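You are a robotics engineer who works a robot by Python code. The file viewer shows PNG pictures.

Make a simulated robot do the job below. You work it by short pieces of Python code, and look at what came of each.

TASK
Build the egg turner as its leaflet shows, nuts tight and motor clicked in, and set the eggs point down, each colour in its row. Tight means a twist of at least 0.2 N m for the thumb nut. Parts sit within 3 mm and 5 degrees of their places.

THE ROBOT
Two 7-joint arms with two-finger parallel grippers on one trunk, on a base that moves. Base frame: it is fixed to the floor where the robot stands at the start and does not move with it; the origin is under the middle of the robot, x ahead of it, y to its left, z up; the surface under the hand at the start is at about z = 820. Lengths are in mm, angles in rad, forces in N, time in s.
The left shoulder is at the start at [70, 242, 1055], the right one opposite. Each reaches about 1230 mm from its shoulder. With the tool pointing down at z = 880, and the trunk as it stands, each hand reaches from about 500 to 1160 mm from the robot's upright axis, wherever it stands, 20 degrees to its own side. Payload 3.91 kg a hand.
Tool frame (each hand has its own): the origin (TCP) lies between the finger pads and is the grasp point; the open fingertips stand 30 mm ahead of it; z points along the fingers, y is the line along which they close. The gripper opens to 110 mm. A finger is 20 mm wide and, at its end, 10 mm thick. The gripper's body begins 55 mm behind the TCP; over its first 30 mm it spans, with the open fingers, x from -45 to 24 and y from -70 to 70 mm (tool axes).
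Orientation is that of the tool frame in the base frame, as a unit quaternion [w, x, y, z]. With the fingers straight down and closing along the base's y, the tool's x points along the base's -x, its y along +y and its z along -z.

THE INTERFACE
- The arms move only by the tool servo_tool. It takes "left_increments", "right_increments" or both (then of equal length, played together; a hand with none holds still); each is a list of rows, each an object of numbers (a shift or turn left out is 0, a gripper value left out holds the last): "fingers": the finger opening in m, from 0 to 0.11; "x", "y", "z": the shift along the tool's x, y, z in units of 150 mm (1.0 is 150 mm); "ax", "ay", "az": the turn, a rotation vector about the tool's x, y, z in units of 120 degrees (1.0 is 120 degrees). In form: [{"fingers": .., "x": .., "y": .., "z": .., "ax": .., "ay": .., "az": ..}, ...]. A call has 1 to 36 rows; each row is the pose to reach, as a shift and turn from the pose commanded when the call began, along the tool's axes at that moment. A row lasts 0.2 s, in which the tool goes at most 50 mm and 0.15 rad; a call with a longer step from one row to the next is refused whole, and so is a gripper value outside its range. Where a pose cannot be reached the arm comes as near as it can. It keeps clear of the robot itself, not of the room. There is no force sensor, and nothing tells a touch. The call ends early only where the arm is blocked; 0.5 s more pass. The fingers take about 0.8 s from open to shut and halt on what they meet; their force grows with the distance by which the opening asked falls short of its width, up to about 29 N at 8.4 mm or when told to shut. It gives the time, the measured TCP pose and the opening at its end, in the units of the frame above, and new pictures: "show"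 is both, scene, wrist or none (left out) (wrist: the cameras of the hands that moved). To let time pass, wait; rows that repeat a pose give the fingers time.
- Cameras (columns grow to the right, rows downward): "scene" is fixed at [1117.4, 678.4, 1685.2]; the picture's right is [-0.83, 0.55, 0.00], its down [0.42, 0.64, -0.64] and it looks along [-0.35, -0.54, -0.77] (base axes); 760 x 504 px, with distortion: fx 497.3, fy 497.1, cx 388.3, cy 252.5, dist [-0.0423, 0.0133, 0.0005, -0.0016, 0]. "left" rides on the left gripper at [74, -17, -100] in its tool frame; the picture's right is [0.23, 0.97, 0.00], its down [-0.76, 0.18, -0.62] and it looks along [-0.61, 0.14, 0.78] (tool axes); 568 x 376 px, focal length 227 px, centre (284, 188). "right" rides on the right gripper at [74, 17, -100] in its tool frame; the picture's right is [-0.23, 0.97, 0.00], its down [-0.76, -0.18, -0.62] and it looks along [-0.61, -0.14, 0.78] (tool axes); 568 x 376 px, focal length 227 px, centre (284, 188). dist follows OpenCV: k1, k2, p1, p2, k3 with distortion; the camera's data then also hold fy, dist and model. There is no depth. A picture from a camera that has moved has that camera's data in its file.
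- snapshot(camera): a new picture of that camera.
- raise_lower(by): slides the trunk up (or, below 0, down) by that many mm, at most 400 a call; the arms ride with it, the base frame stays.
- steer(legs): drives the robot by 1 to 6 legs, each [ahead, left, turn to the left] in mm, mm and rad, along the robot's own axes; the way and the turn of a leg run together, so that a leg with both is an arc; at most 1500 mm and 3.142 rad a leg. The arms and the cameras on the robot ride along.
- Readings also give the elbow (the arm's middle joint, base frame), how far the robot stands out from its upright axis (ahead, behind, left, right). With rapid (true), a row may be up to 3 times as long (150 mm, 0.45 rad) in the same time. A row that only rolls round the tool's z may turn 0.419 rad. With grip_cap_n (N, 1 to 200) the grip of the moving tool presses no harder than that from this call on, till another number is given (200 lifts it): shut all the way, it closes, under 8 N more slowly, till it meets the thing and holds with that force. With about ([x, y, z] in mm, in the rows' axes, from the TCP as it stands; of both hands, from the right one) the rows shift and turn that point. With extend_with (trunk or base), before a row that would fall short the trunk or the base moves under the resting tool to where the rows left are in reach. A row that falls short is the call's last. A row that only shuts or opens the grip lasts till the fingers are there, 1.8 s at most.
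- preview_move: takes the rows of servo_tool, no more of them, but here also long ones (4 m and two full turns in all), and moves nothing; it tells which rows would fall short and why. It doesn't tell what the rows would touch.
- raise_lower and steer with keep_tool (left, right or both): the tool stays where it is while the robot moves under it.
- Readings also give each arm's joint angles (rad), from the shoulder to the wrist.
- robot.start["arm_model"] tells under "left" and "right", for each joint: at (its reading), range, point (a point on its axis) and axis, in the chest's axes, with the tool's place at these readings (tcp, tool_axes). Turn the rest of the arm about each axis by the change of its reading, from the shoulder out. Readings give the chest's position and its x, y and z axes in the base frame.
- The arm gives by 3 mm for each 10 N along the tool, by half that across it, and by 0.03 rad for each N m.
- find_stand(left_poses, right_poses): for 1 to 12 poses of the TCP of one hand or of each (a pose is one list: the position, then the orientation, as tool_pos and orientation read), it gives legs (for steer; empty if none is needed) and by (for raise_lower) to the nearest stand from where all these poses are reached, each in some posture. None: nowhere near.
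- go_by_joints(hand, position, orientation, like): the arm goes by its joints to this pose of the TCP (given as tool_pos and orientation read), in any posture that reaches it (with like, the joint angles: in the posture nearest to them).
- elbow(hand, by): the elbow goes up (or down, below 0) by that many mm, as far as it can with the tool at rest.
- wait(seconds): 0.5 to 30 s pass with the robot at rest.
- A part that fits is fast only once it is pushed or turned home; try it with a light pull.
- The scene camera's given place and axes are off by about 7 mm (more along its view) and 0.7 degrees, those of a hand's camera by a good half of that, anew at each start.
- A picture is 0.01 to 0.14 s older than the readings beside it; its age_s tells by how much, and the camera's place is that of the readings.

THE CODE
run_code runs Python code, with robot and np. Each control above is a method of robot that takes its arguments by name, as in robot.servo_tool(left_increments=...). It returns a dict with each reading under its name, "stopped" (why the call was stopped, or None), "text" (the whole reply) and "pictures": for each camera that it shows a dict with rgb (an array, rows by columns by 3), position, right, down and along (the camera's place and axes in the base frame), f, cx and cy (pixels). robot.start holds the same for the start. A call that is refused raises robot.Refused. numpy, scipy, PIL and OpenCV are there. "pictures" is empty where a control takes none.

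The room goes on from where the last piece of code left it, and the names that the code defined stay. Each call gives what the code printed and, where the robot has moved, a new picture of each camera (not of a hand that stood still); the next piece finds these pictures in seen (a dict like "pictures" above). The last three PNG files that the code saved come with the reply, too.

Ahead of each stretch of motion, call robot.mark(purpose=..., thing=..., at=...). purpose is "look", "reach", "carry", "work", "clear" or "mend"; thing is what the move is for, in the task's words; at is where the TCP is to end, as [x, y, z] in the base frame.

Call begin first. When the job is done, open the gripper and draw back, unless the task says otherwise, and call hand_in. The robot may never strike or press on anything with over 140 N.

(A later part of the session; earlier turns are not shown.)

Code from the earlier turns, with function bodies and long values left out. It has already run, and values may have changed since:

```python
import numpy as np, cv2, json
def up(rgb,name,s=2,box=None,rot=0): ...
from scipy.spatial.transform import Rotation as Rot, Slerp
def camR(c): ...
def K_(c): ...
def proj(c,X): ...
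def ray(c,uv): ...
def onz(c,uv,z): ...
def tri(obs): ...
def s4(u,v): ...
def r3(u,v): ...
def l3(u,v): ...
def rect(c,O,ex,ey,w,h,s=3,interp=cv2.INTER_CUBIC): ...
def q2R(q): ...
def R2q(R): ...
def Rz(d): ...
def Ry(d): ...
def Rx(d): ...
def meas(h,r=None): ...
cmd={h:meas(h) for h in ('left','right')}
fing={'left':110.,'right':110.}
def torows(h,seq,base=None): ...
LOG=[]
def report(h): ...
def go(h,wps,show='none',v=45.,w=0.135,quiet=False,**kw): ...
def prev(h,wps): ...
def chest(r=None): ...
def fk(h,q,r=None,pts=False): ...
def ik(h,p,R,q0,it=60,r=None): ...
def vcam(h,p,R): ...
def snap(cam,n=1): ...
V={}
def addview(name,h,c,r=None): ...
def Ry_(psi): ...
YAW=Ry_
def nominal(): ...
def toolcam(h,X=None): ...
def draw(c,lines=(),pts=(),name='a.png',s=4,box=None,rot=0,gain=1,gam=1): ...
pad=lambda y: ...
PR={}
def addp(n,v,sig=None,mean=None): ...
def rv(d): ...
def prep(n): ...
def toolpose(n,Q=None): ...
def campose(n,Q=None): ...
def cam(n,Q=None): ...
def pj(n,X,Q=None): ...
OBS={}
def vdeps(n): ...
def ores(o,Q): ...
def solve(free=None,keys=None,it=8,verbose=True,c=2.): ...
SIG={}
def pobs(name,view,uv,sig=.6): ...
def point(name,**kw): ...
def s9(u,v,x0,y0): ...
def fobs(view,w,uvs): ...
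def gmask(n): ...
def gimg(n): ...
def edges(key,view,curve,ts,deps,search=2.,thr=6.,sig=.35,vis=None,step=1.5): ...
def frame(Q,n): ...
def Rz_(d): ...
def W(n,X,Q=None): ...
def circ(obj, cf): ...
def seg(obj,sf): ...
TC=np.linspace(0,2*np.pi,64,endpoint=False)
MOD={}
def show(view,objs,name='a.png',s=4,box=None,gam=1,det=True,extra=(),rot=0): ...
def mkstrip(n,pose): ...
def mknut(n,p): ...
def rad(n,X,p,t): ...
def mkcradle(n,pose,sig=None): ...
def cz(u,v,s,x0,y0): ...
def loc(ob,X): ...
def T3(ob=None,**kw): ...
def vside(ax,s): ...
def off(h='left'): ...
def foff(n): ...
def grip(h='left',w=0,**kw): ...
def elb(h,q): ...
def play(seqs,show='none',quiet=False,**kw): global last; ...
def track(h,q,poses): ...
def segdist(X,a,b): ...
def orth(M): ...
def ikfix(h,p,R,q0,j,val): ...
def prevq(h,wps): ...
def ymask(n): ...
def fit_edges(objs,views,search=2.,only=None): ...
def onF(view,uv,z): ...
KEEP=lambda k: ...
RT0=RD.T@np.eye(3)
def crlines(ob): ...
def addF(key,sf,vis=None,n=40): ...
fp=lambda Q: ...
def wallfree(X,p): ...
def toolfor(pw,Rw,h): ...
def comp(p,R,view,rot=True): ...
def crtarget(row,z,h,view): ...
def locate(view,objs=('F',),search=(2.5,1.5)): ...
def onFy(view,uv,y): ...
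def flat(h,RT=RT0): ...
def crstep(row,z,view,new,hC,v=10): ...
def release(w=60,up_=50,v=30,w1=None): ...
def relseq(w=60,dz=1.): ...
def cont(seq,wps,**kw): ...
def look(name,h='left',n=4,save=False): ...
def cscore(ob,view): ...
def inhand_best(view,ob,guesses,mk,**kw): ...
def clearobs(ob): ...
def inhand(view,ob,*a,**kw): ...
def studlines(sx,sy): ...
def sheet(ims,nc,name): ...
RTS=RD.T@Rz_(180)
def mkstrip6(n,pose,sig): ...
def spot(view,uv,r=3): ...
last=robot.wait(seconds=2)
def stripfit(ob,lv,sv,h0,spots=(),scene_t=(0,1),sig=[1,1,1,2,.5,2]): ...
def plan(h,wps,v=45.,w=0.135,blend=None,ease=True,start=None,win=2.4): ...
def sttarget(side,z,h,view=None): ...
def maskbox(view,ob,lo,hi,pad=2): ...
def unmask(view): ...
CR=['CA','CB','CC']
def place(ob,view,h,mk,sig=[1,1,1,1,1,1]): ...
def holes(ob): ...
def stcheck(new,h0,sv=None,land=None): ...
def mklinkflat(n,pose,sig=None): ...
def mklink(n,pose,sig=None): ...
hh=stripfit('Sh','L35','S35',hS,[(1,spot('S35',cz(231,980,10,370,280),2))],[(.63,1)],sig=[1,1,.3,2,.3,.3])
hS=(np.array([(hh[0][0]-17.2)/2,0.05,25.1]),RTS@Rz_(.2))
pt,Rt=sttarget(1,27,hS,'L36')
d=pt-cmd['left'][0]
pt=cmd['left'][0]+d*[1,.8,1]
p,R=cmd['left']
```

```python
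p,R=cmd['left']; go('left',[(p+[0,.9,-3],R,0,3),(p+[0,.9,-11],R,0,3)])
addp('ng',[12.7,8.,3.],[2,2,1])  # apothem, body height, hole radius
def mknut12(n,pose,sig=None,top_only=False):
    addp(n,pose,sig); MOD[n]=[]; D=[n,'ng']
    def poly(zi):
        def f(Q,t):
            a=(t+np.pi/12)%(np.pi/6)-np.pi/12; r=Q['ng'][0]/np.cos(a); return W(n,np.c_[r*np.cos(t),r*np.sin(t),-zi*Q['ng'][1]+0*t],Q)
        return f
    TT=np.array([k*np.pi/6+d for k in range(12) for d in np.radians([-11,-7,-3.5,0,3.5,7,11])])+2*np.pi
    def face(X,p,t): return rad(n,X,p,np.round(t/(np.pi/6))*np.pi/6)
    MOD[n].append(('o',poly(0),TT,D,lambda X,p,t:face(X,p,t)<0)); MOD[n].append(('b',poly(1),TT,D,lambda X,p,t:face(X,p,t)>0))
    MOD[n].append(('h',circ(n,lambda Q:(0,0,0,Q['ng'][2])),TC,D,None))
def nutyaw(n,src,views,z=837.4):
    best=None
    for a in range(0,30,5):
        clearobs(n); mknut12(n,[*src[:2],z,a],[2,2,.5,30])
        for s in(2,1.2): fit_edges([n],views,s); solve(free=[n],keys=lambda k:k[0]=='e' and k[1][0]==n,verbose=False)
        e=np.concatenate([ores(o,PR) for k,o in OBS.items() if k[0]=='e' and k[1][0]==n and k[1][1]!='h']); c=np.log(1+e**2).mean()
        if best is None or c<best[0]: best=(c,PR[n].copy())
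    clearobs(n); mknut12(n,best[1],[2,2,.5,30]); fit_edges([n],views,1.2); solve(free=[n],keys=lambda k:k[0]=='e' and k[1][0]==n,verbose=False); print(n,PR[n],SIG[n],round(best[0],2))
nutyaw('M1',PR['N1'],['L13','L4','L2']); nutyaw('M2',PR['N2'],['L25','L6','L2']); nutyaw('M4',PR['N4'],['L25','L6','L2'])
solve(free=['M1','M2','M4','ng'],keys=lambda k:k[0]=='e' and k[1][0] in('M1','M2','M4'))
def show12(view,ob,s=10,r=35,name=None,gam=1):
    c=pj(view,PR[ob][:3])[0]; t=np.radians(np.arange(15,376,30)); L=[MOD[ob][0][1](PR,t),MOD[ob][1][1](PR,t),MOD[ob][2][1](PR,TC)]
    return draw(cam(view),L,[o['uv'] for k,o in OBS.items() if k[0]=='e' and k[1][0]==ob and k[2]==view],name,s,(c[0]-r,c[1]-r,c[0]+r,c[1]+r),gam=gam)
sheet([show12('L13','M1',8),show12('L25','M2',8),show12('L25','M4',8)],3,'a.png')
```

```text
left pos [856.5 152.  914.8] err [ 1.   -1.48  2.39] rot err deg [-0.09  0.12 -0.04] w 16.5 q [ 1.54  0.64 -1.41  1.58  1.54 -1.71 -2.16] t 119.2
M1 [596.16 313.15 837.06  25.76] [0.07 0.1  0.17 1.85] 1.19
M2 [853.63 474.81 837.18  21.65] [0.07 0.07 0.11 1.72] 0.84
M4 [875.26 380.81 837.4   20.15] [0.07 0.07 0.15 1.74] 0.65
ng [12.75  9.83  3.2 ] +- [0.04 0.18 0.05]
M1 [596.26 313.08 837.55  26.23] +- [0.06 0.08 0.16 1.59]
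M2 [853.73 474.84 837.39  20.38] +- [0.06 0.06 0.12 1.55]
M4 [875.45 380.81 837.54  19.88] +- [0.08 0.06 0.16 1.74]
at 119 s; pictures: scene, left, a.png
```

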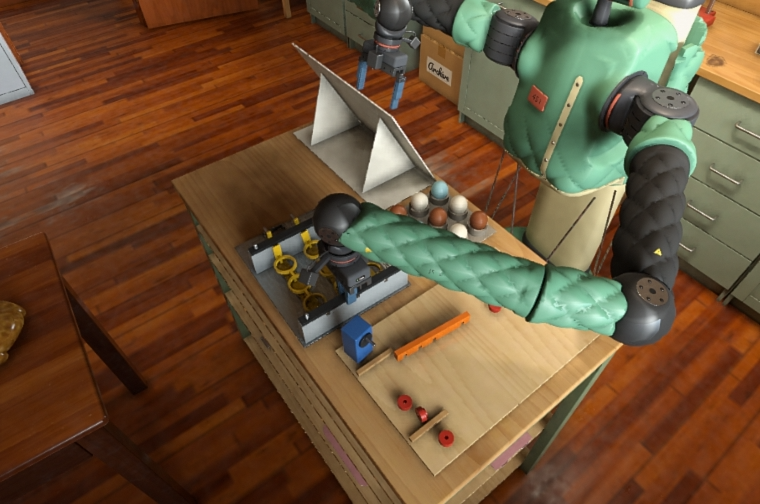

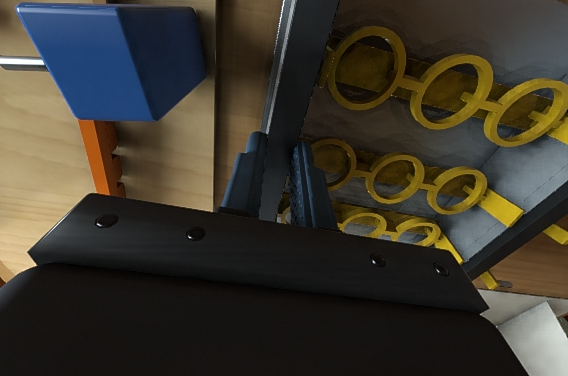

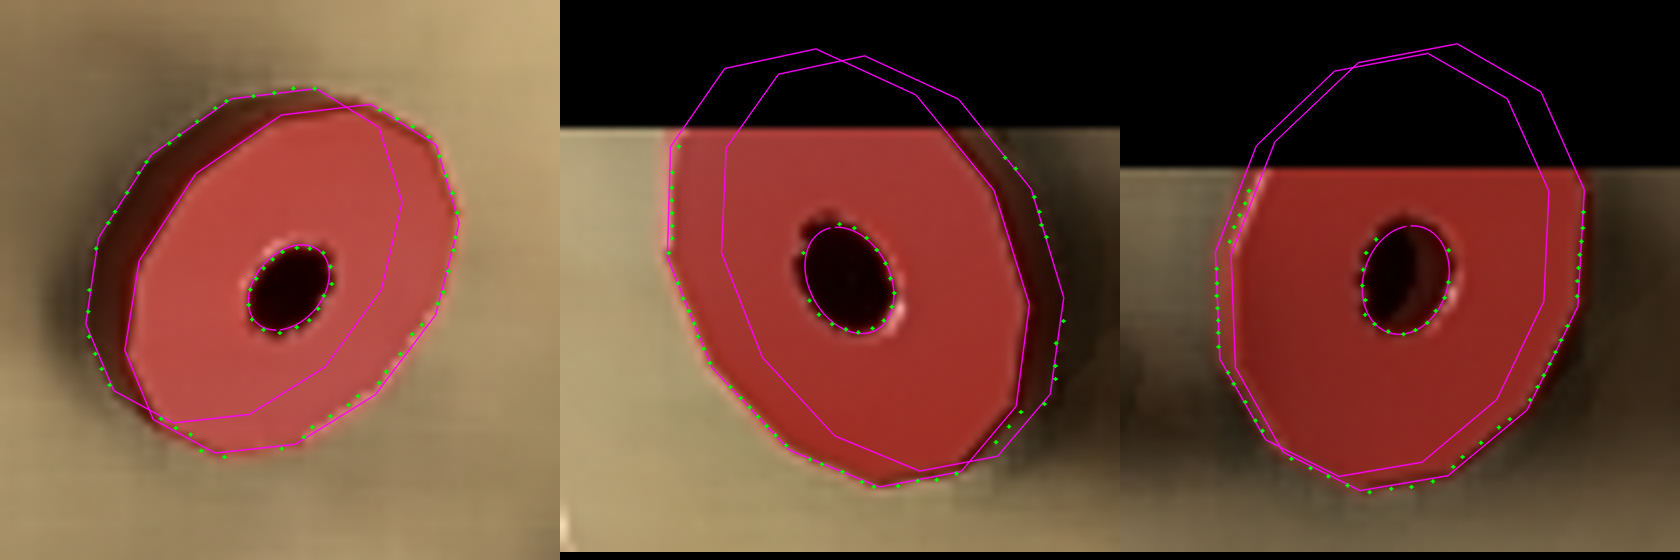

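```python
for k in OBS:
    if k[0]=='e' and k[1][0] in('K','K2','N1','N2','N4') : pass
robot.mark(purpose='clear',thing='second strip',at=[855,153,950])
release(27,36,20,w1=22)
g=PR['M4'][:3].copy(); Rg=YAW(PR['M4'][3]-60)
robot.mark(purpose='reach',thing='first thumb nut',at=[g[0],g[1],858])
p=cmd['left'][0]
go('left',[(p+[1,8,18],None,30),((g[0],g[1]-40,955),Rz(-15)@Rg,36),((g[0],g[1],905),Rg,36,22),((g[0],g[1],880),Rg,36,9)])
look('L39'); look('S39','scene',n=6); locate('L39',['M4','M2'])
print('tcp - nut',toolpose('L39')[0]-PR['M4'][:3])
show('S39',[],'a.png',9,(235,190,425,345),det=False,gam=.8); show('L39',[],'b.png',3,(0,0,568,260))
```

```text
left pos [876.4 381.2 880.2] err [0.95 0.39 0.2 ] rot err deg [ 0.01  0.36 -0.12] w 35.9 q [ 1.49  0.88 -1.4   1.5   1.51 -1.67 -0.09] t 127.3
L39 pose fix [-0.46 -0.03  0.41  0.03  0.03 -0.08] +- [0.13 0.12 0.15 0.1  0.11 0.06] offset [ 0.51 -0.64  0.29] [ 0.06  0.29 -0.27]
tcp - nut [ 0.51 -0.64 42.75]
at 127 s; pictures: scene, left, a.png, b.png
```

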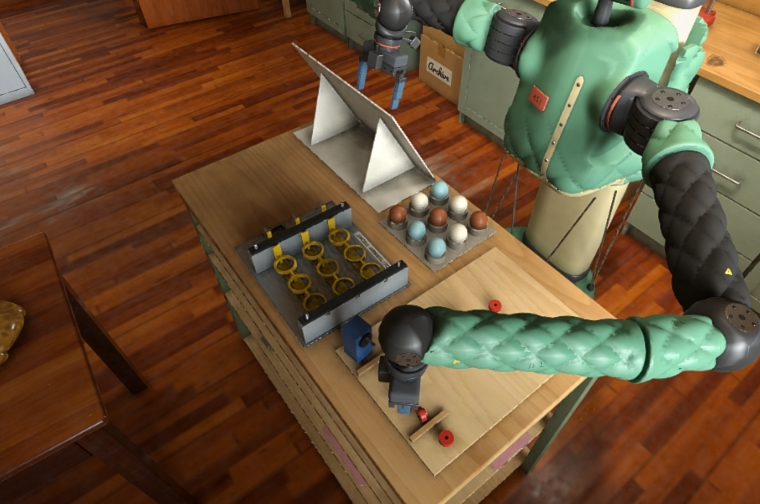

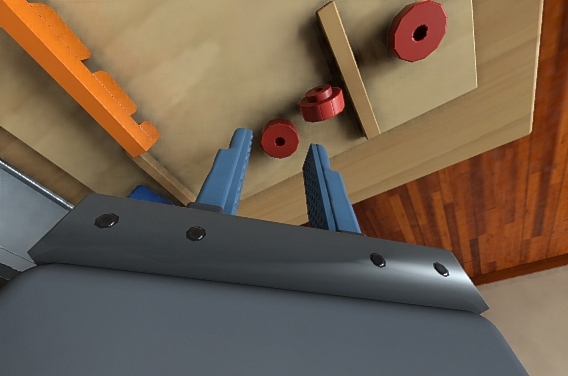

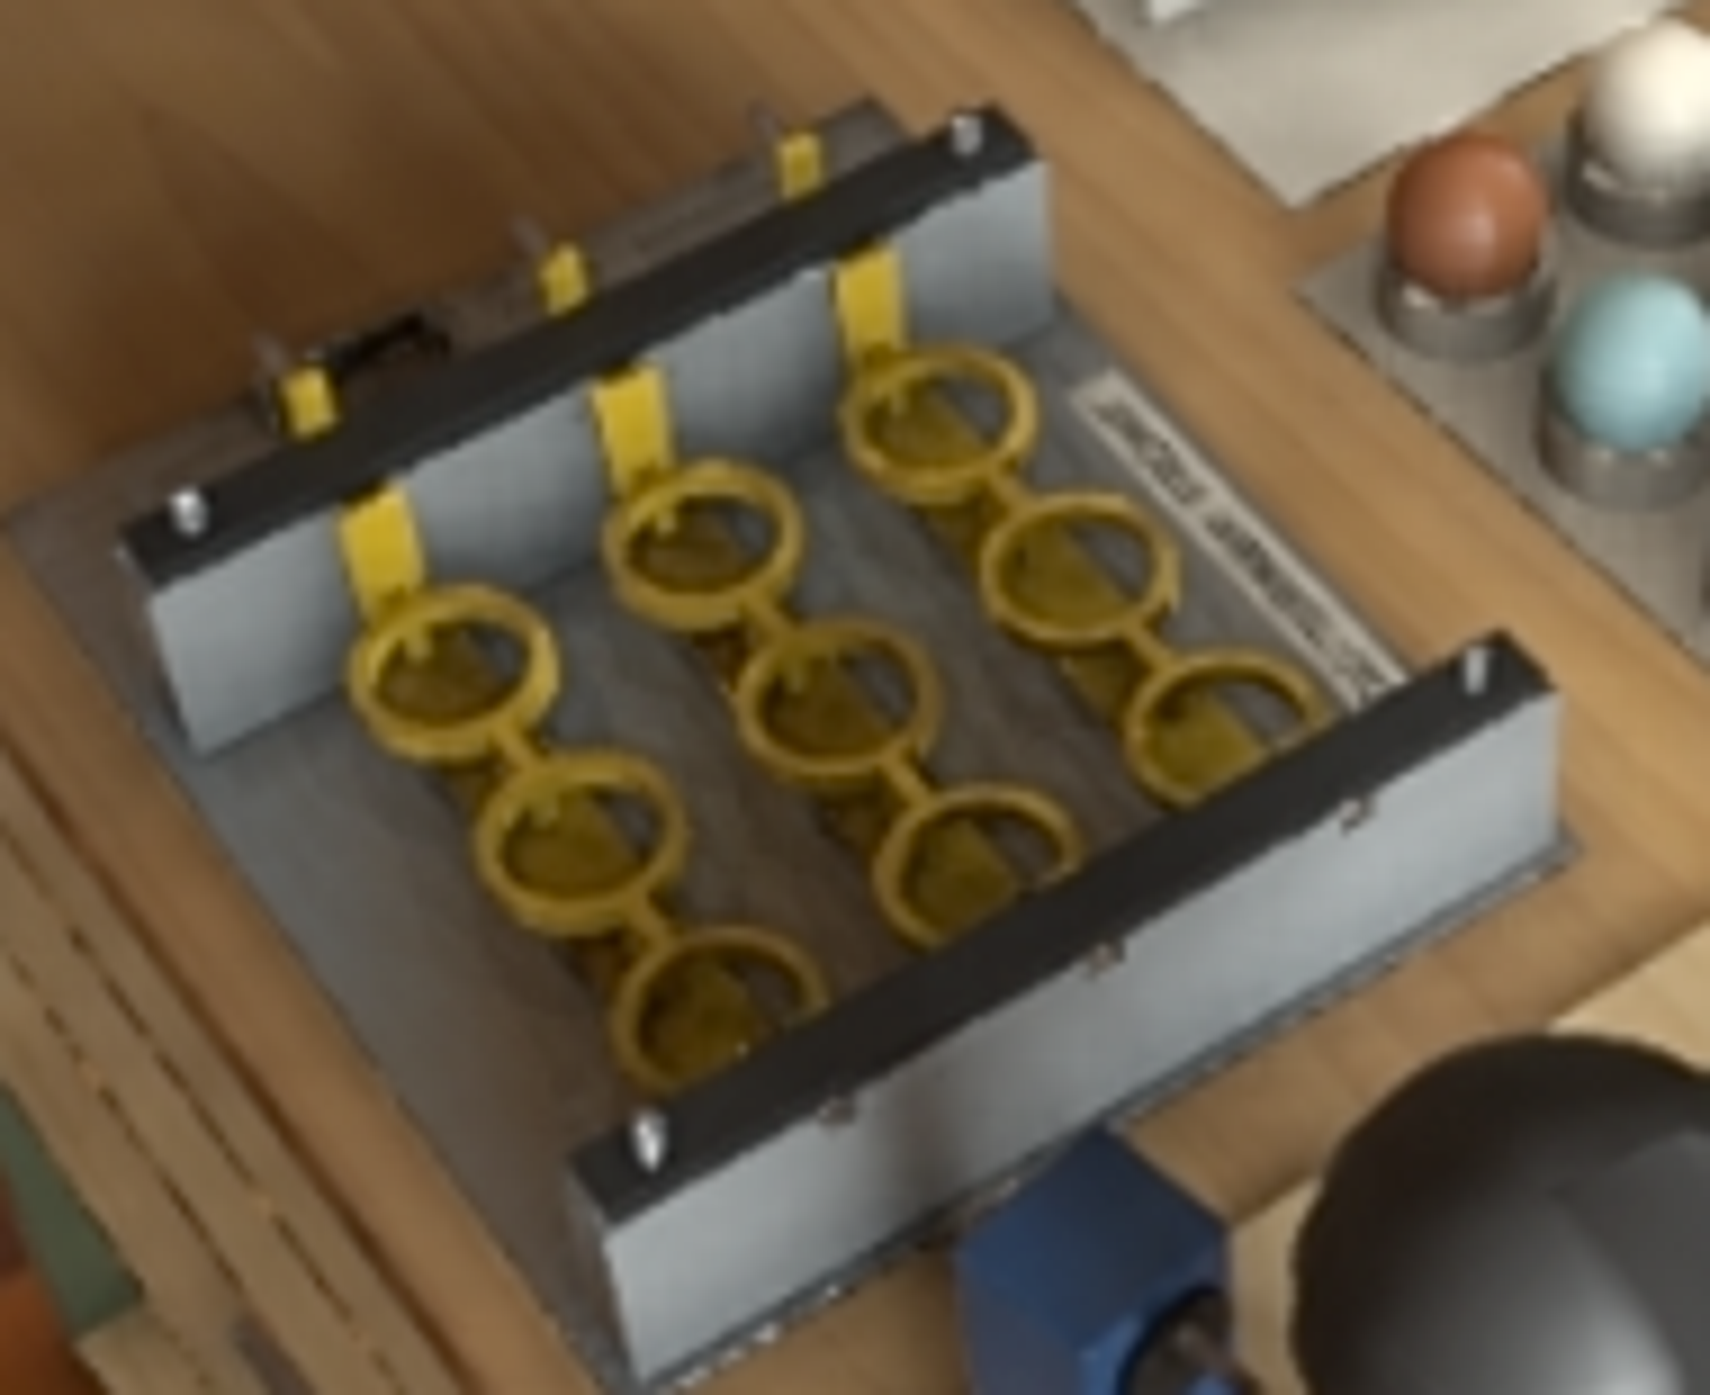

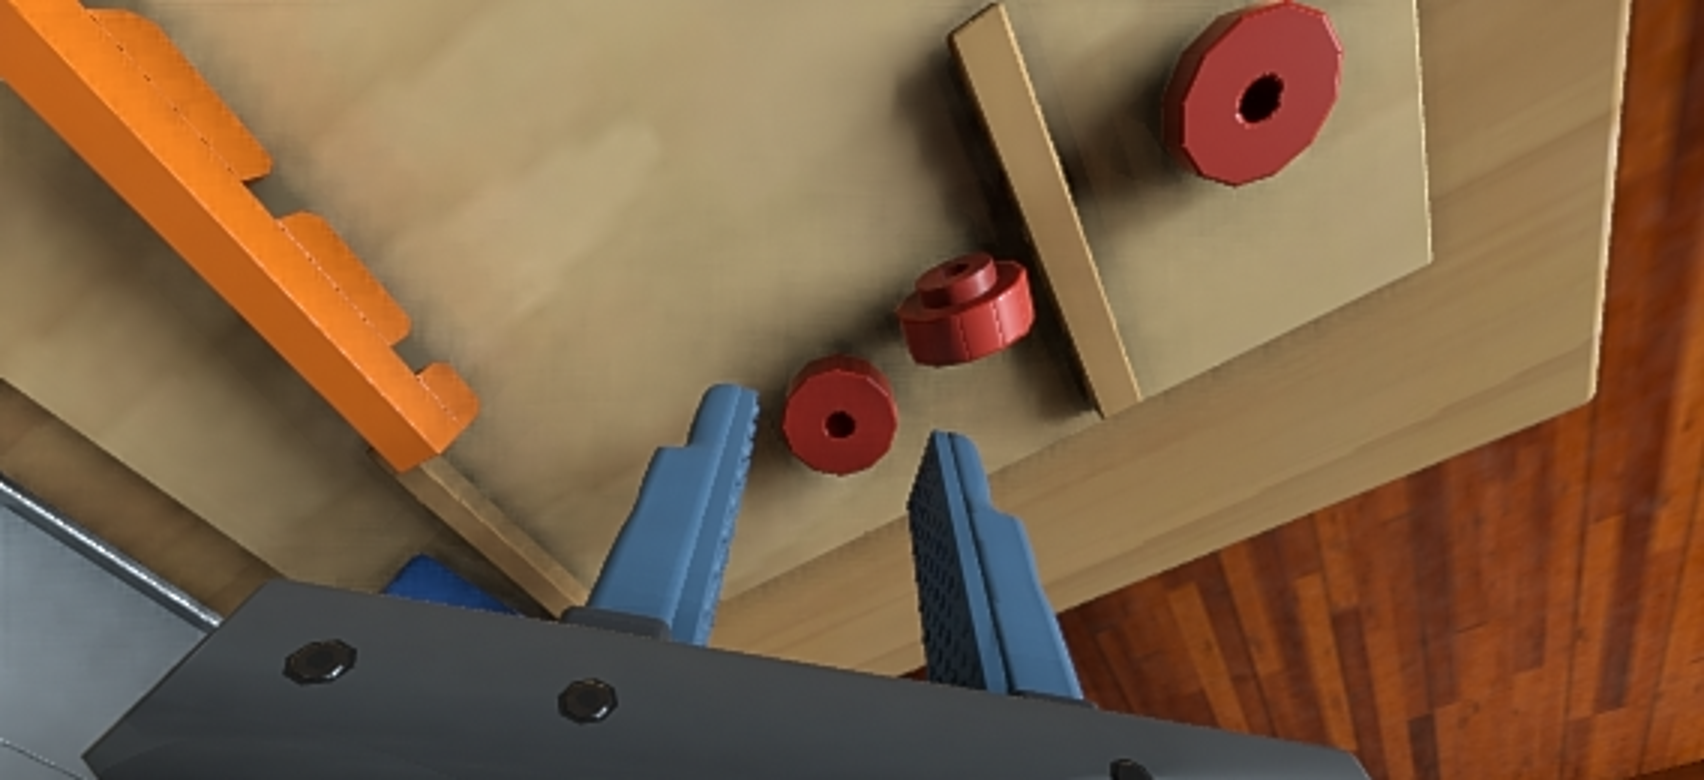

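```python
for k in OBS:
    if k[0]=='e' and k[1][0] in('N1','N2','N4') and k[2] in ('L22',): OBS[k]['tmp']=True
d=toolpose('L39')[0]-PR['M4'][:3]; p,R=cmd['left']
go('left',[(p+[-d[0],-d[1],20.3-d[2]],R,33,8)],quiet=True); grip('left',0)
assert 23<last['left_gripper_width']<27
look('L40')
def mknut6(n,pose,sig): mknut12(n,pose,sig)
hN=inhand('L40','Nh',np.array([0,0,20.3]),RT0,['L40'],mknut6,sig=[2,2,1,5,1,1])
show12('L40','Nh',14,32,'a.png')
```

```text
left pos [872.9 382.8 857.3] err [-2.04  1.34 -0.25] rot err deg [-0.11  0.04 -0.23] w 25.8 q [ 1.46  0.89 -1.4   1.51  1.5  -1.64 -0.09] t 129.8
Nh world [875.28 381.35 837.44 -40.54  -0.27  -0.71] +- [0.27 0.18 0.5  2.06 0.85 0.77] in tool [-1.82  0.11 19.8 ] [-0.13 -0.6  -0.2 ]
at 130 s; pictures: scene, left, a.png
```

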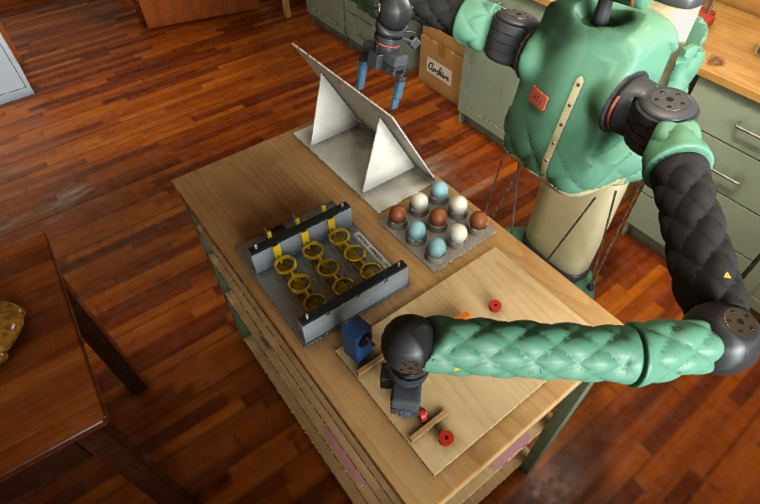

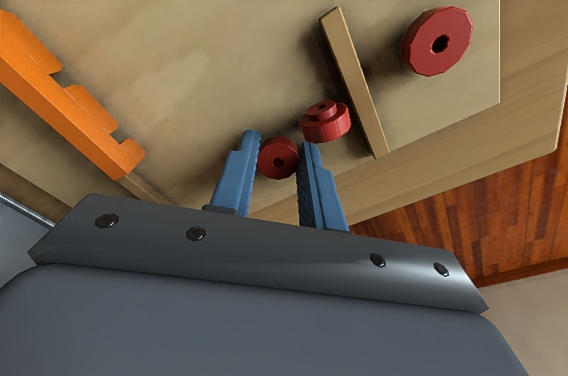

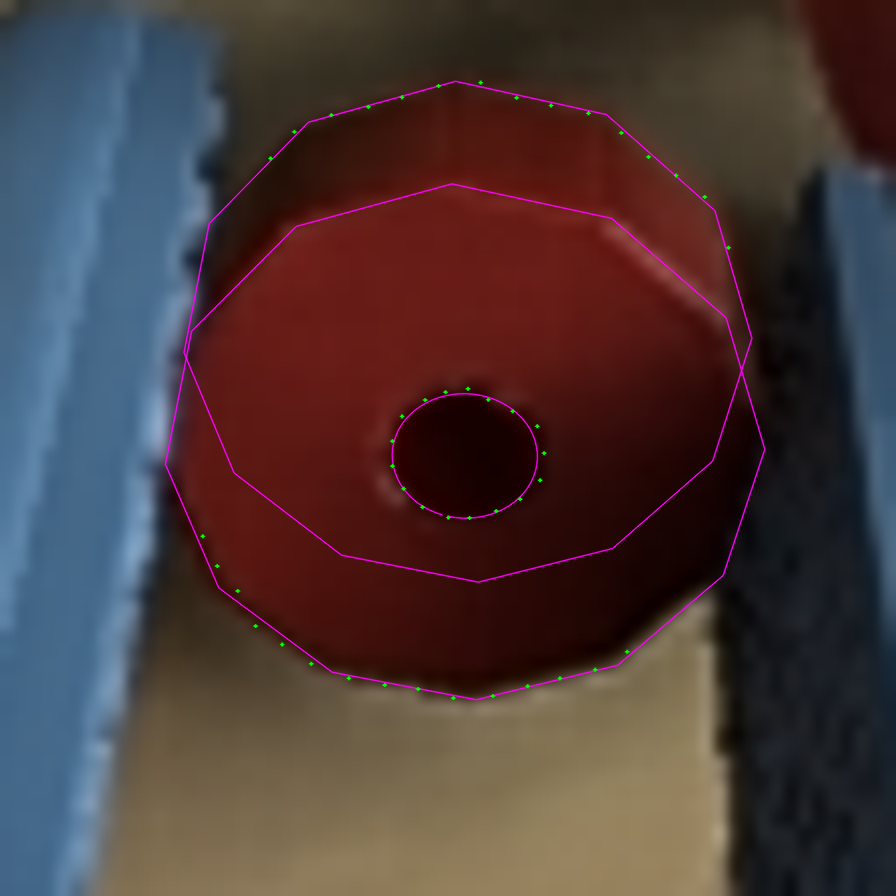

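```python
def studW(sx,sy,z=0): return W('F',[sx*110.,sy*109.4,z])[0]
def nutpose(sx,sy,ztop,psi,pt):
    R=YAW(psi); return studW(sx,sy,ztop)-R@np.array(pt),R
pN=hN[0].copy(); psi0=PR['M4'][3]-60
pt,Rt=nutpose(1,1,37,118,pN); p=cmd['left'][0]
print(prevq('left',[(p+[0,0,100],YAW(20)),(pt,Rt)]))
robot.mark(purpose='carry',thing='first thumb nut',at=pt.tolist())
go('left',[(p+[0,0,35],None,0,20),(p+[12,-25,105],YAW(0),0),(pt+[-3,15,28],YAW(110),0),(pt+[0,0,8],Rt,0,10),(pt,Rt,0,4)],w=.145)
print(LOG[-1])
look('L41'); look('S41','scene',n=6)
show('L41',['F']+CR,'b.png',3,(0,0,568,260),det=False)
```

```text
every row is in reach
left pos [949.2 151.5 937.2] err [ 0.41 -1.35 -1.28] rot err deg [-0.1   0.06 -0.01] w 25.8 q [ 1.55  0.5  -1.38  1.29  1.5  -1.74  2.83] t 135.5
time: 135.5
left_tool_pos: [949.2, 151.5, 937.2]
left_orientation: [0.001, 0.857, -0.515, 0.0]
left_gripper_width: 25.8
left_joint angles: [1.553, 0.504, -1.377, 1.286, 1.499, -1.738, 2.833]
left_elbow: [560.3, 472.1, 1055.6]
right_tool_pos: [493.5, -284.7, 1012.9]
right_orientation: [0.122, -0.118, 0.985, -0.013]
right_gripper_width: 109.9
right_joint angles: [1.761, 1.251, -1.36, 2.506, -1.461, 1.674, -2.122]
right_elbow: [269.6, -743.7, 1101.9]
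left joints allow a turn about the tool's z of: [5.76, -0.175]
trunk travel left (down, up): [-496.0, 444.0]
robot x, y, heading: [0.9, -0.7, -0.002]
stands out: [1024.0, 270.0, 562.0, 825.0]
chest position: [8.6, -2.6, 1052.4]
chest axes: [[1.0, 0.0, -0.0092], [0.0, 1.0, 0.0018], [0.0092, -0.0018, 1.0]]
at 136 s; pictures: scene, left, b.png
```

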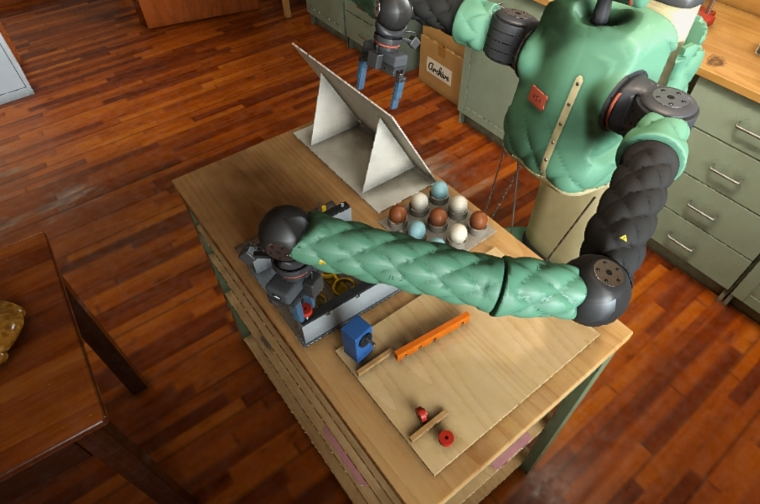

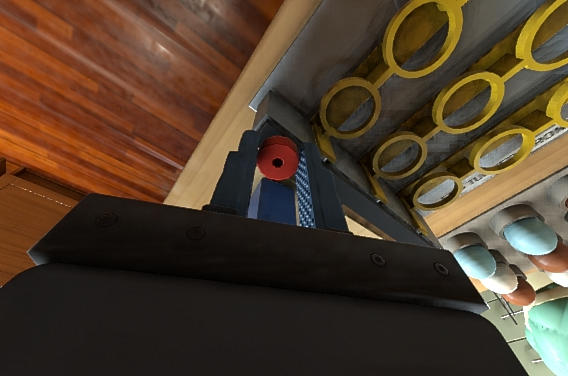

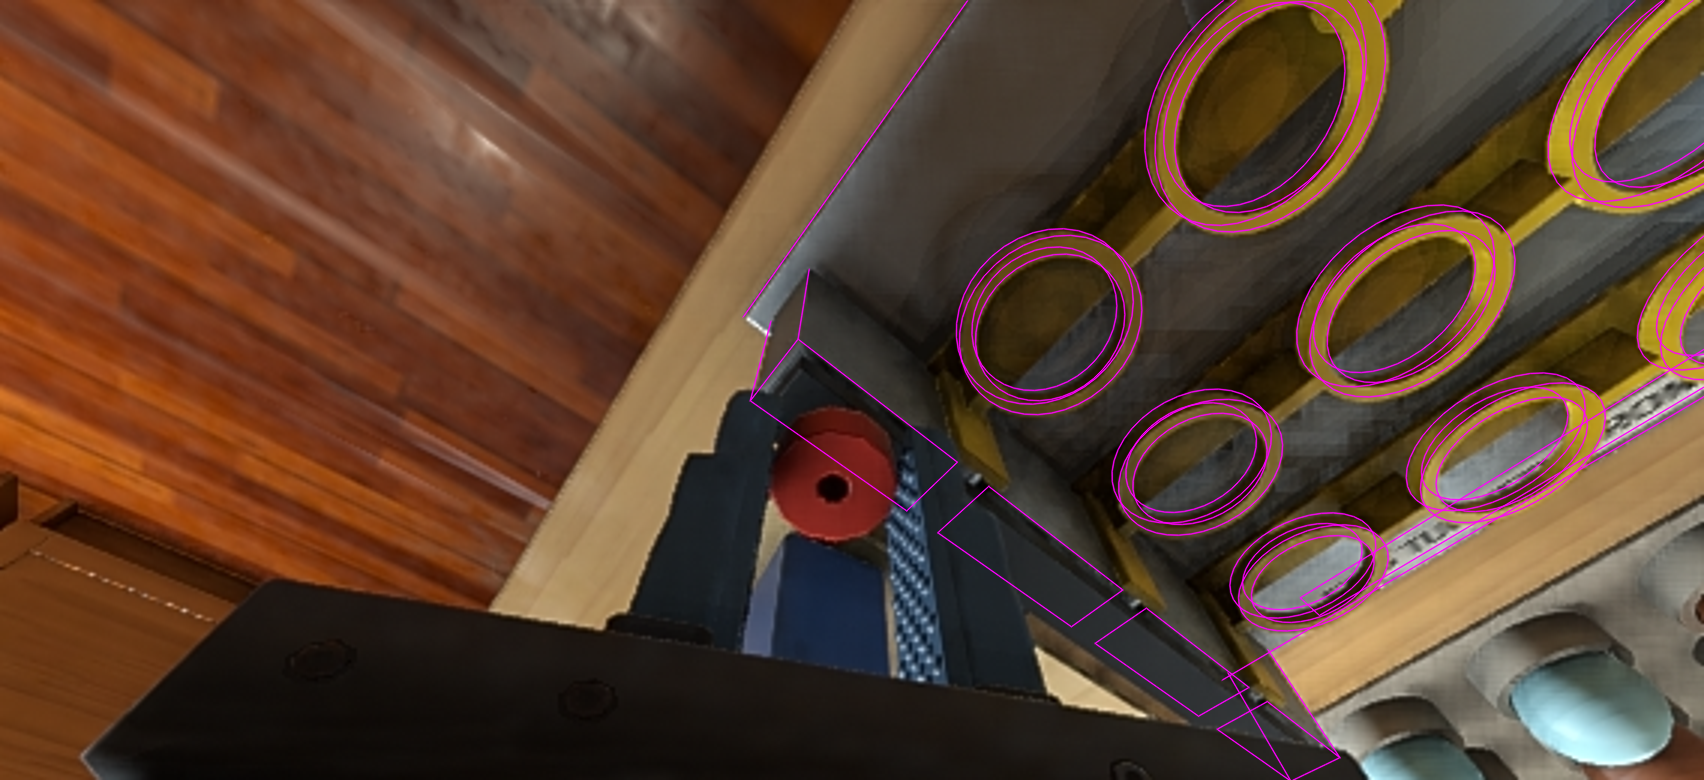

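```python
F_ALL=list(MOD['F']); MOD['F']=[m for m in F_ALL if m[0][0] not in('top','notch','end')]
def nutcheck(new,sx,sy,h0,held=True,land=None):
    if new not in V: look(new)
    place('Nh',new,h0,mknut6); maskbox(new,'Nh',(-14,-14,-13),(14,14,0),1)
    locate(new,land or CR+['F'],(2.5,1.5,1.2)); unmask(new)
    h=inhand(new,'Nh',*h0,[new],mknut6,sig=[1.5,1.5,1,6,1,1],search=(2,1.5,1))
    n=loc('F',PR['Nh'][:3])-[sx*110,sy*109.4,0]; print('nut top rel. stud foot',n,'yaw',PR['Nh'][3]); return h,n
hN,n=nutcheck('L41',1,1,(pN,RT0))
show12('L41','Nh',14,32,'a.png',gam=.7)
# standing nut: total height
for v in('L25','L39','L40'): prep(v)
print(T3(L25=cz(790,375,9,200,0),L39=l3(922,290)))
```

```text
L41 pose fix [ 0.68 -0.02 -0.54 -0.12 -0.04  0.12] +- [0.07 0.12 0.16 0.05 0.04 0.03] offset [ 0.34 -1.8  -1.22] [-0.11  0.08  0.09]
Nh world [949.06 151.76 919.55 117.82   1.09   0.13] +- [0.21 0.24 0.5  2.12 0.85 0.77] in tool [-0.67 -0.31 17.7 ] [ 0.97  0.06 -0.27]
nut top rel. stud foot [ 1.12 -2.69 37.88] yaw 117.81943165139704
(array([855.81, 409.27, 839.25]), [array([-0.8, -0.2]), array([-0.8,  0.4])])
at 136 s; pictures: a.png
```

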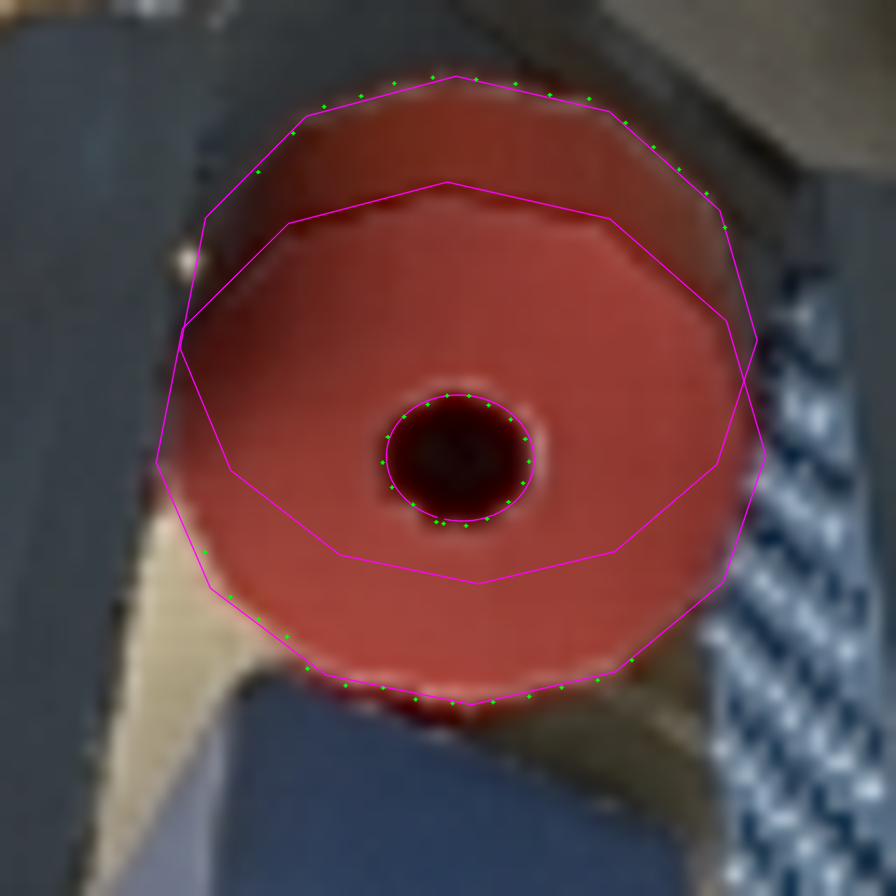

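```python
def nutcheck(new,sx,sy,h0,zsig=.15,land=None):
    if new not in V: look(new)
    place('Nh',new,h0,mknut6); maskbox(new,'Nh',(-14,-14,-13),(14,14,0),1)
    locate(new,land or CR+['F'],(2.5,1.5,1.2)); unmask(new)
    h=inhand(new,'Nh',*h0,[new],mknut6,sig=[1.5,1.5,zsig,6,.5,.5],search=(2,1.5,1))
    n=loc('F',PR['Nh'][:3])-[sx*110,sy*109.4,0]; print('nut top rel. stud foot',n,'yaw',PR['Nh'][3]); return h,n
hN,n=nutcheck('L41',1,1,(pN,RT0))
RF=frame(PR,'F')[1]
p,R=cmd['left']; d=RF@np.array([-n[0],-n[1],0]); go('left',[(p+d*.9+[0,0,32.8-n[2]],R,0,1.5)])
hN2,n=nutcheck('L42',1,1,(pN,RT0))
```

```text
L41 pose fix [ 0.68 -0.02 -0.54 -0.12 -0.05  0.12] +- [0.07 0.12 0.16 0.05 0.04 0.03] offset [ 0.34 -1.8  -1.22] [-0.12  0.08  0.09]
Nh world [948.28 152.68 917.56 117.98   0.42  -0.01] +- [0.11 0.11 0.15 2.42 0.48 0.47] in tool [-1.85 -0.06 19.7 ] [ 0.3  -0.08 -0.11]
nut top rel. stud foot [ 0.38 -1.74 35.88] yaw 117.9783442841482
left pos [948.9 154.9 935.9] err [0.51 0.49 0.51] rot err deg [-0.1   0.06 -0.01] w 25.8 q [ 1.56  0.51 -1.39  1.29  1.51 -1.73  2.83] t 136.4
L42 pose fix [-0.08 -0.82 -0.43 -0.18 -0.04  0.14] +- [0.08 0.12 0.16 0.05 0.04 0.03] offset [-0.04 -0.53 -0.52] [-0.21  0.05  0.11]
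Nh world [947.54 155.46 915.18 117.88   0.43   0.1 ] +- [0.11 0.11 0.15 2.45 0.48 0.47] in tool [-1.83 -0.07 19.69] [ 0.29 -0.07 -0.23]
nut top rel. stud foot [-0.26  1.06 33.5 ] yaw 117.88159960552002
at 136 s; pictures: scene
```

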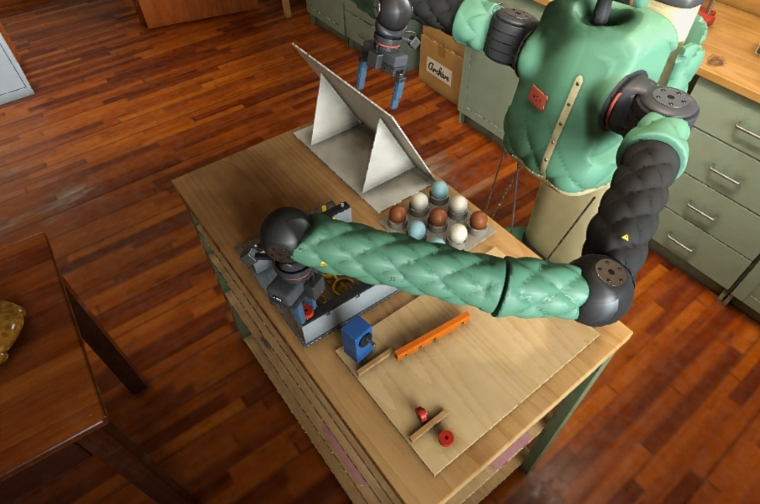

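```python
p,R=cmd['left']; go('left',[(p+RF@np.array([.2,-.45,0])+[0,0,-5],R,0,1.3)])
hN2,n=nutcheck('L43',1,1,(pN,RT0))
show12('L43','Nh',14,32,'a.png',gam=.7)
```

```text
left pos [947.9 153.1 931. ] err [-0.71 -0.87  0.61] rot err deg [-0.1   0.06 -0.01] w 25.8 q [ 1.56  0.51 -1.39  1.29  1.5  -1.72  2.83] t 138.0
L43 pose fix [ 1.09 -0.34 -0.14 -0.17 -0.04  0.13] +- [0.07 0.11 0.16 0.05 0.03 0.03] offset [ 0.22 -1.42 -0.11] [-0.2   0.08  0.12]
Nh world [947.95 154.08 910.58 118.99   0.39   0.09] +- [0.11 0.11 0.15 2.35 0.48 0.47] in tool [-1.82 -0.   19.7 ] [ 0.23 -0.05  0.87]
nut top rel. stud foot [ 0.1  -0.33 28.9 ] yaw 118.98861787686835
at 138 s; pictures: scene, left, a.png
```

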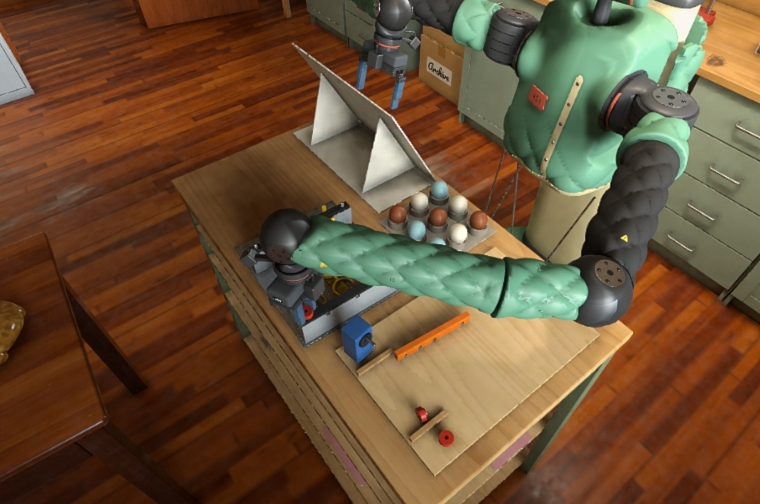

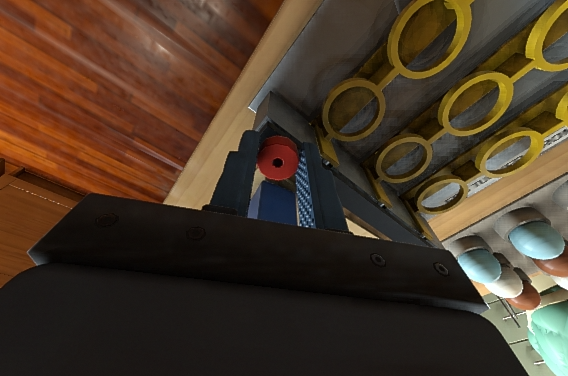

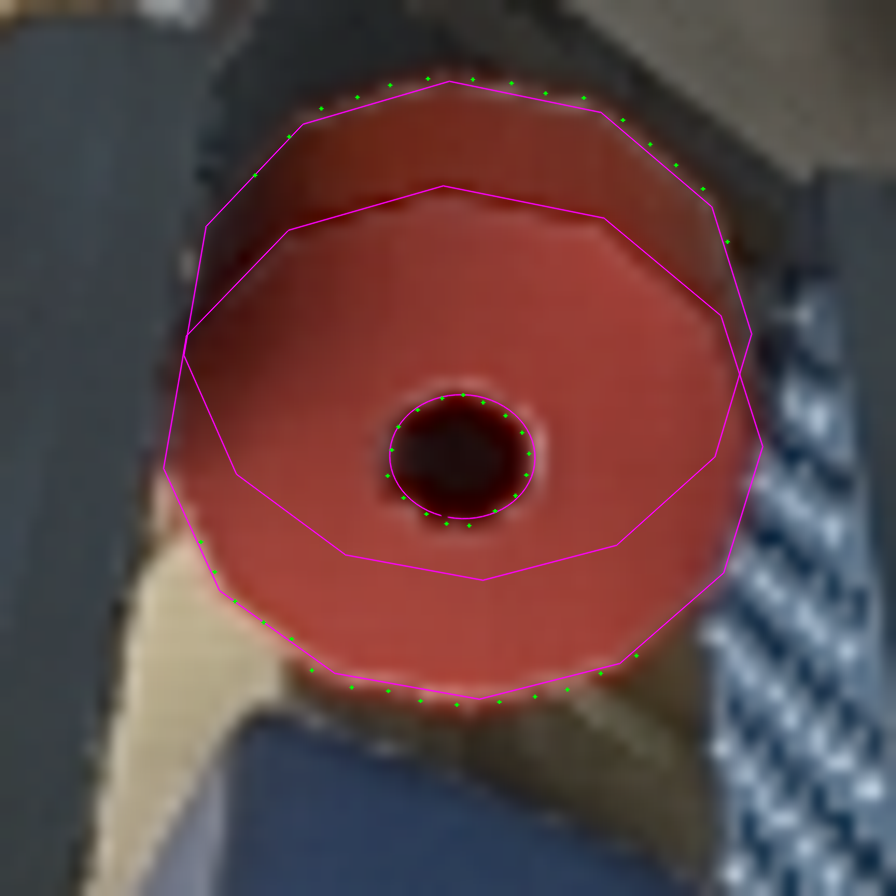

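```python
for i,new in enumerate(('L44','L45','L46')):
    p,R=cmd['left']; go('left',[(p+[0,0,-4],R,0,1.6)])
    hN2,n=nutcheck(new,1,1,(pN,RT0))
    if foff(new)[0][2]>1.2 or abs(hN2[0][0]-pN[0])>.5: break
show12(new,'Nh',14,32,'a.png',gam=.7)
```

```text
left pos [949.3 153.5 927.5] err [ 0.69 -0.47  1.11] rot err deg [-0.1   0.06 -0.01] w 25.8 q [ 1.55  0.51 -1.39  1.29  1.5  -1.72  2.83] t 138.9
L44 pose fix [ 0.04 -0.79 -0.49 -0.1   0.    0.17] +- [0.07 0.11 0.16 0.05 0.03 0.03] offset [ 0.22 -1.35  0.65] [-0.18  0.08  0.13]
Nh world [948.03 154.08 907.35 120.61   0.42   0.14] +- [0.11 0.11 0.15 2.28 0.48 0.47] in tool [-1.71 -0.04 19.69] [0.26 0.04 2.47]
nut top rel. stud foot [ 0.18 -0.33 25.68] yaw 120.60859740573332
left pos [949.2 153.5 927.5] err [ 0.59 -0.47  5.11] rot err deg [-0.16 -0.04 -0.01] w 25.8 q [ 1.55  0.51 -1.39  1.29  1.5  -1.72  2.83] t 139.8
L45 pose fix [ 0.03 -0.77 -0.46 -0.16 -0.04  0.16] +- [0.07 0.11 0.16 0.05 0.03 0.03] offset [ 0.14 -1.31  4.67] [-0.28 -0.05  0.12]
Nh world [947.99 154.09 907.36 120.86   0.33   0.29] +- [0.12 0.11 0.15 2.3  0.48 0.47] in tool [-1.72 -0.03 19.7 ] [0.23 0.03 2.74]
nut top rel. stud foot [ 0.13 -0.33 25.68] yaw 120.86032524583112
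at 140 s; pictures: scene, left, a.png
```

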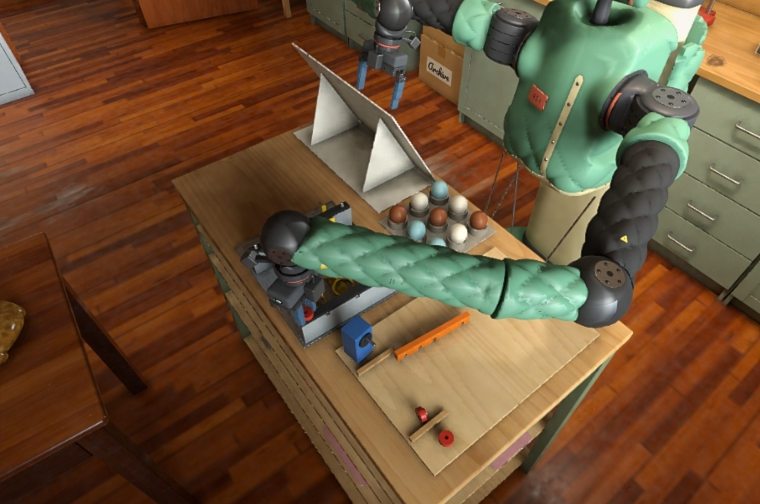

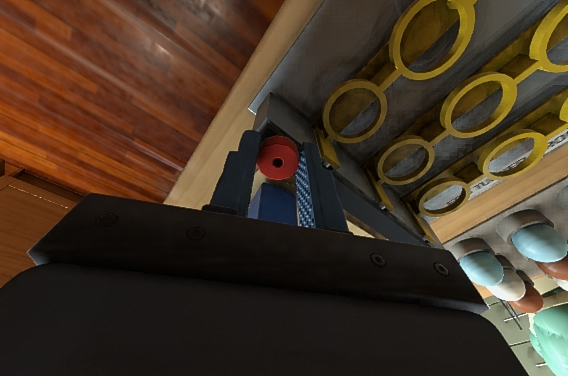

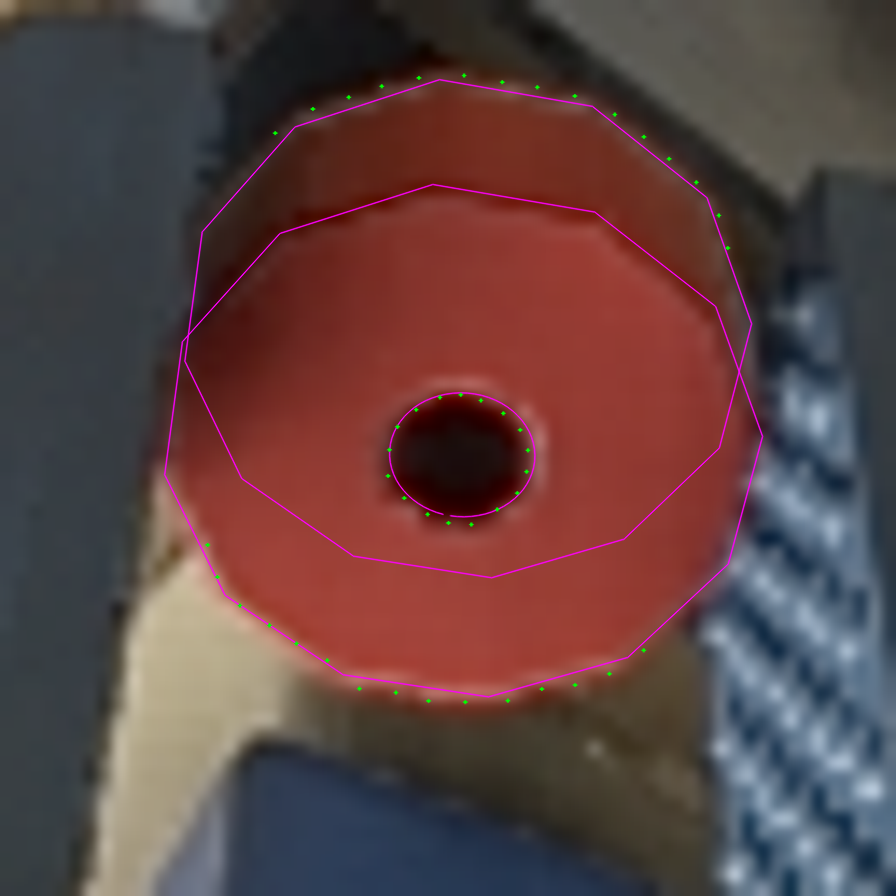

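```python
def spin(deg,dz=0.,about=(0,0),f=0,pre=(),post=(),shift=(0,0,0),rate=.40,**kw):
    """turn clockwise (seen from above) by deg about the tool's z through `about`; pre/post: finger values held before/after"""
    global last
    p0,R0_=cmd['left']; a=np.radians(deg); n=max(1,int(np.ceil(abs(a)/rate+(.8 if abs(a)>rate else 0))))
    wts=np.ones(n)
    if n>2: wts[0]=wts[-1]=.6
    s=np.cumsum(wts)/wts.sum(); ab=np.array([about[0],about[1],0.]); seq=[]; rows=[]
    items=[(0,g) for g in pre]+[(t,f) for t in s]+[(1,g) for g in post]
    for t,g in items:
        Rr=Rot.from_rotvec([0,0,a*t]).as_matrix(); d=ab-Rr@ab+R0_.T@((np.array(shift)+[0,0,dz])*t)
        rows.append(dict(x=d[0]/150,y=d[1]/150,z=d[2]/150,az=float(np.degrees(a*t)/120),fingers=g/1000))
    rows=[{k:float(v) for k,v in r_.items()} for r_ in rows]
    r=robot.servo_tool(left_increments=rows,**kw); last=r; LOG.append(r['text'])
    cmd['left']=(p0+R0_@d,R0_@Rr); fing['left']=g
    odd=[k for k in r if 'reach' in k or 'block' in k or 'short' in k]
    if r['stopped'] or odd: print(r['text']); cmd['left']=meas('left'); raise RuntimeError('stopped')
    report('left'); return r
robot.mark(purpose='work',thing='first thumb nut',at=studW(1,1,37)[:3].tolist())
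spin(330,dz=.5,about=(-1.75,0),grip_cap_n=16)
hN2,n=nutcheck('L47',1,1,(pN,RT0))
show12('L47','Nh',14,32,'a.png',gam=.7); show('L47',['F']+CR,'b.png',3,(0,0,568,260),det=False)
```

```text
left pos [949.4 154.5 926.1] err [ 0.13 -0.08  3.21] rot err deg [-0.06 -0.22 -0.05] w 25.9 q [ 1.57  0.51 -1.44  1.29  1.53 -1.69 -2.93] t 143.4
L47 pose fix [ 0.43 -0.52 -1.14 -0.13  0.06  0.12] +- [0.1  0.1  0.16 0.05 0.03 0.03] offset [ 0.24 -1.27  2.74] [-0.13 -0.11  0.07]
Nh world [948.05 154.49 905.97 147.92   0.14  -0.15] +- [0.12 0.1  0.15 2.39 0.48 0.46] in tool [-1.92 -0.24 19.67] [ 0.09 -0.31 -0.15]
nut top rel. stud foot [ 0.21  0.08 24.29] yaw 147.9157646455553
at 143 s; pictures: scene, left, a.png, b.png
```

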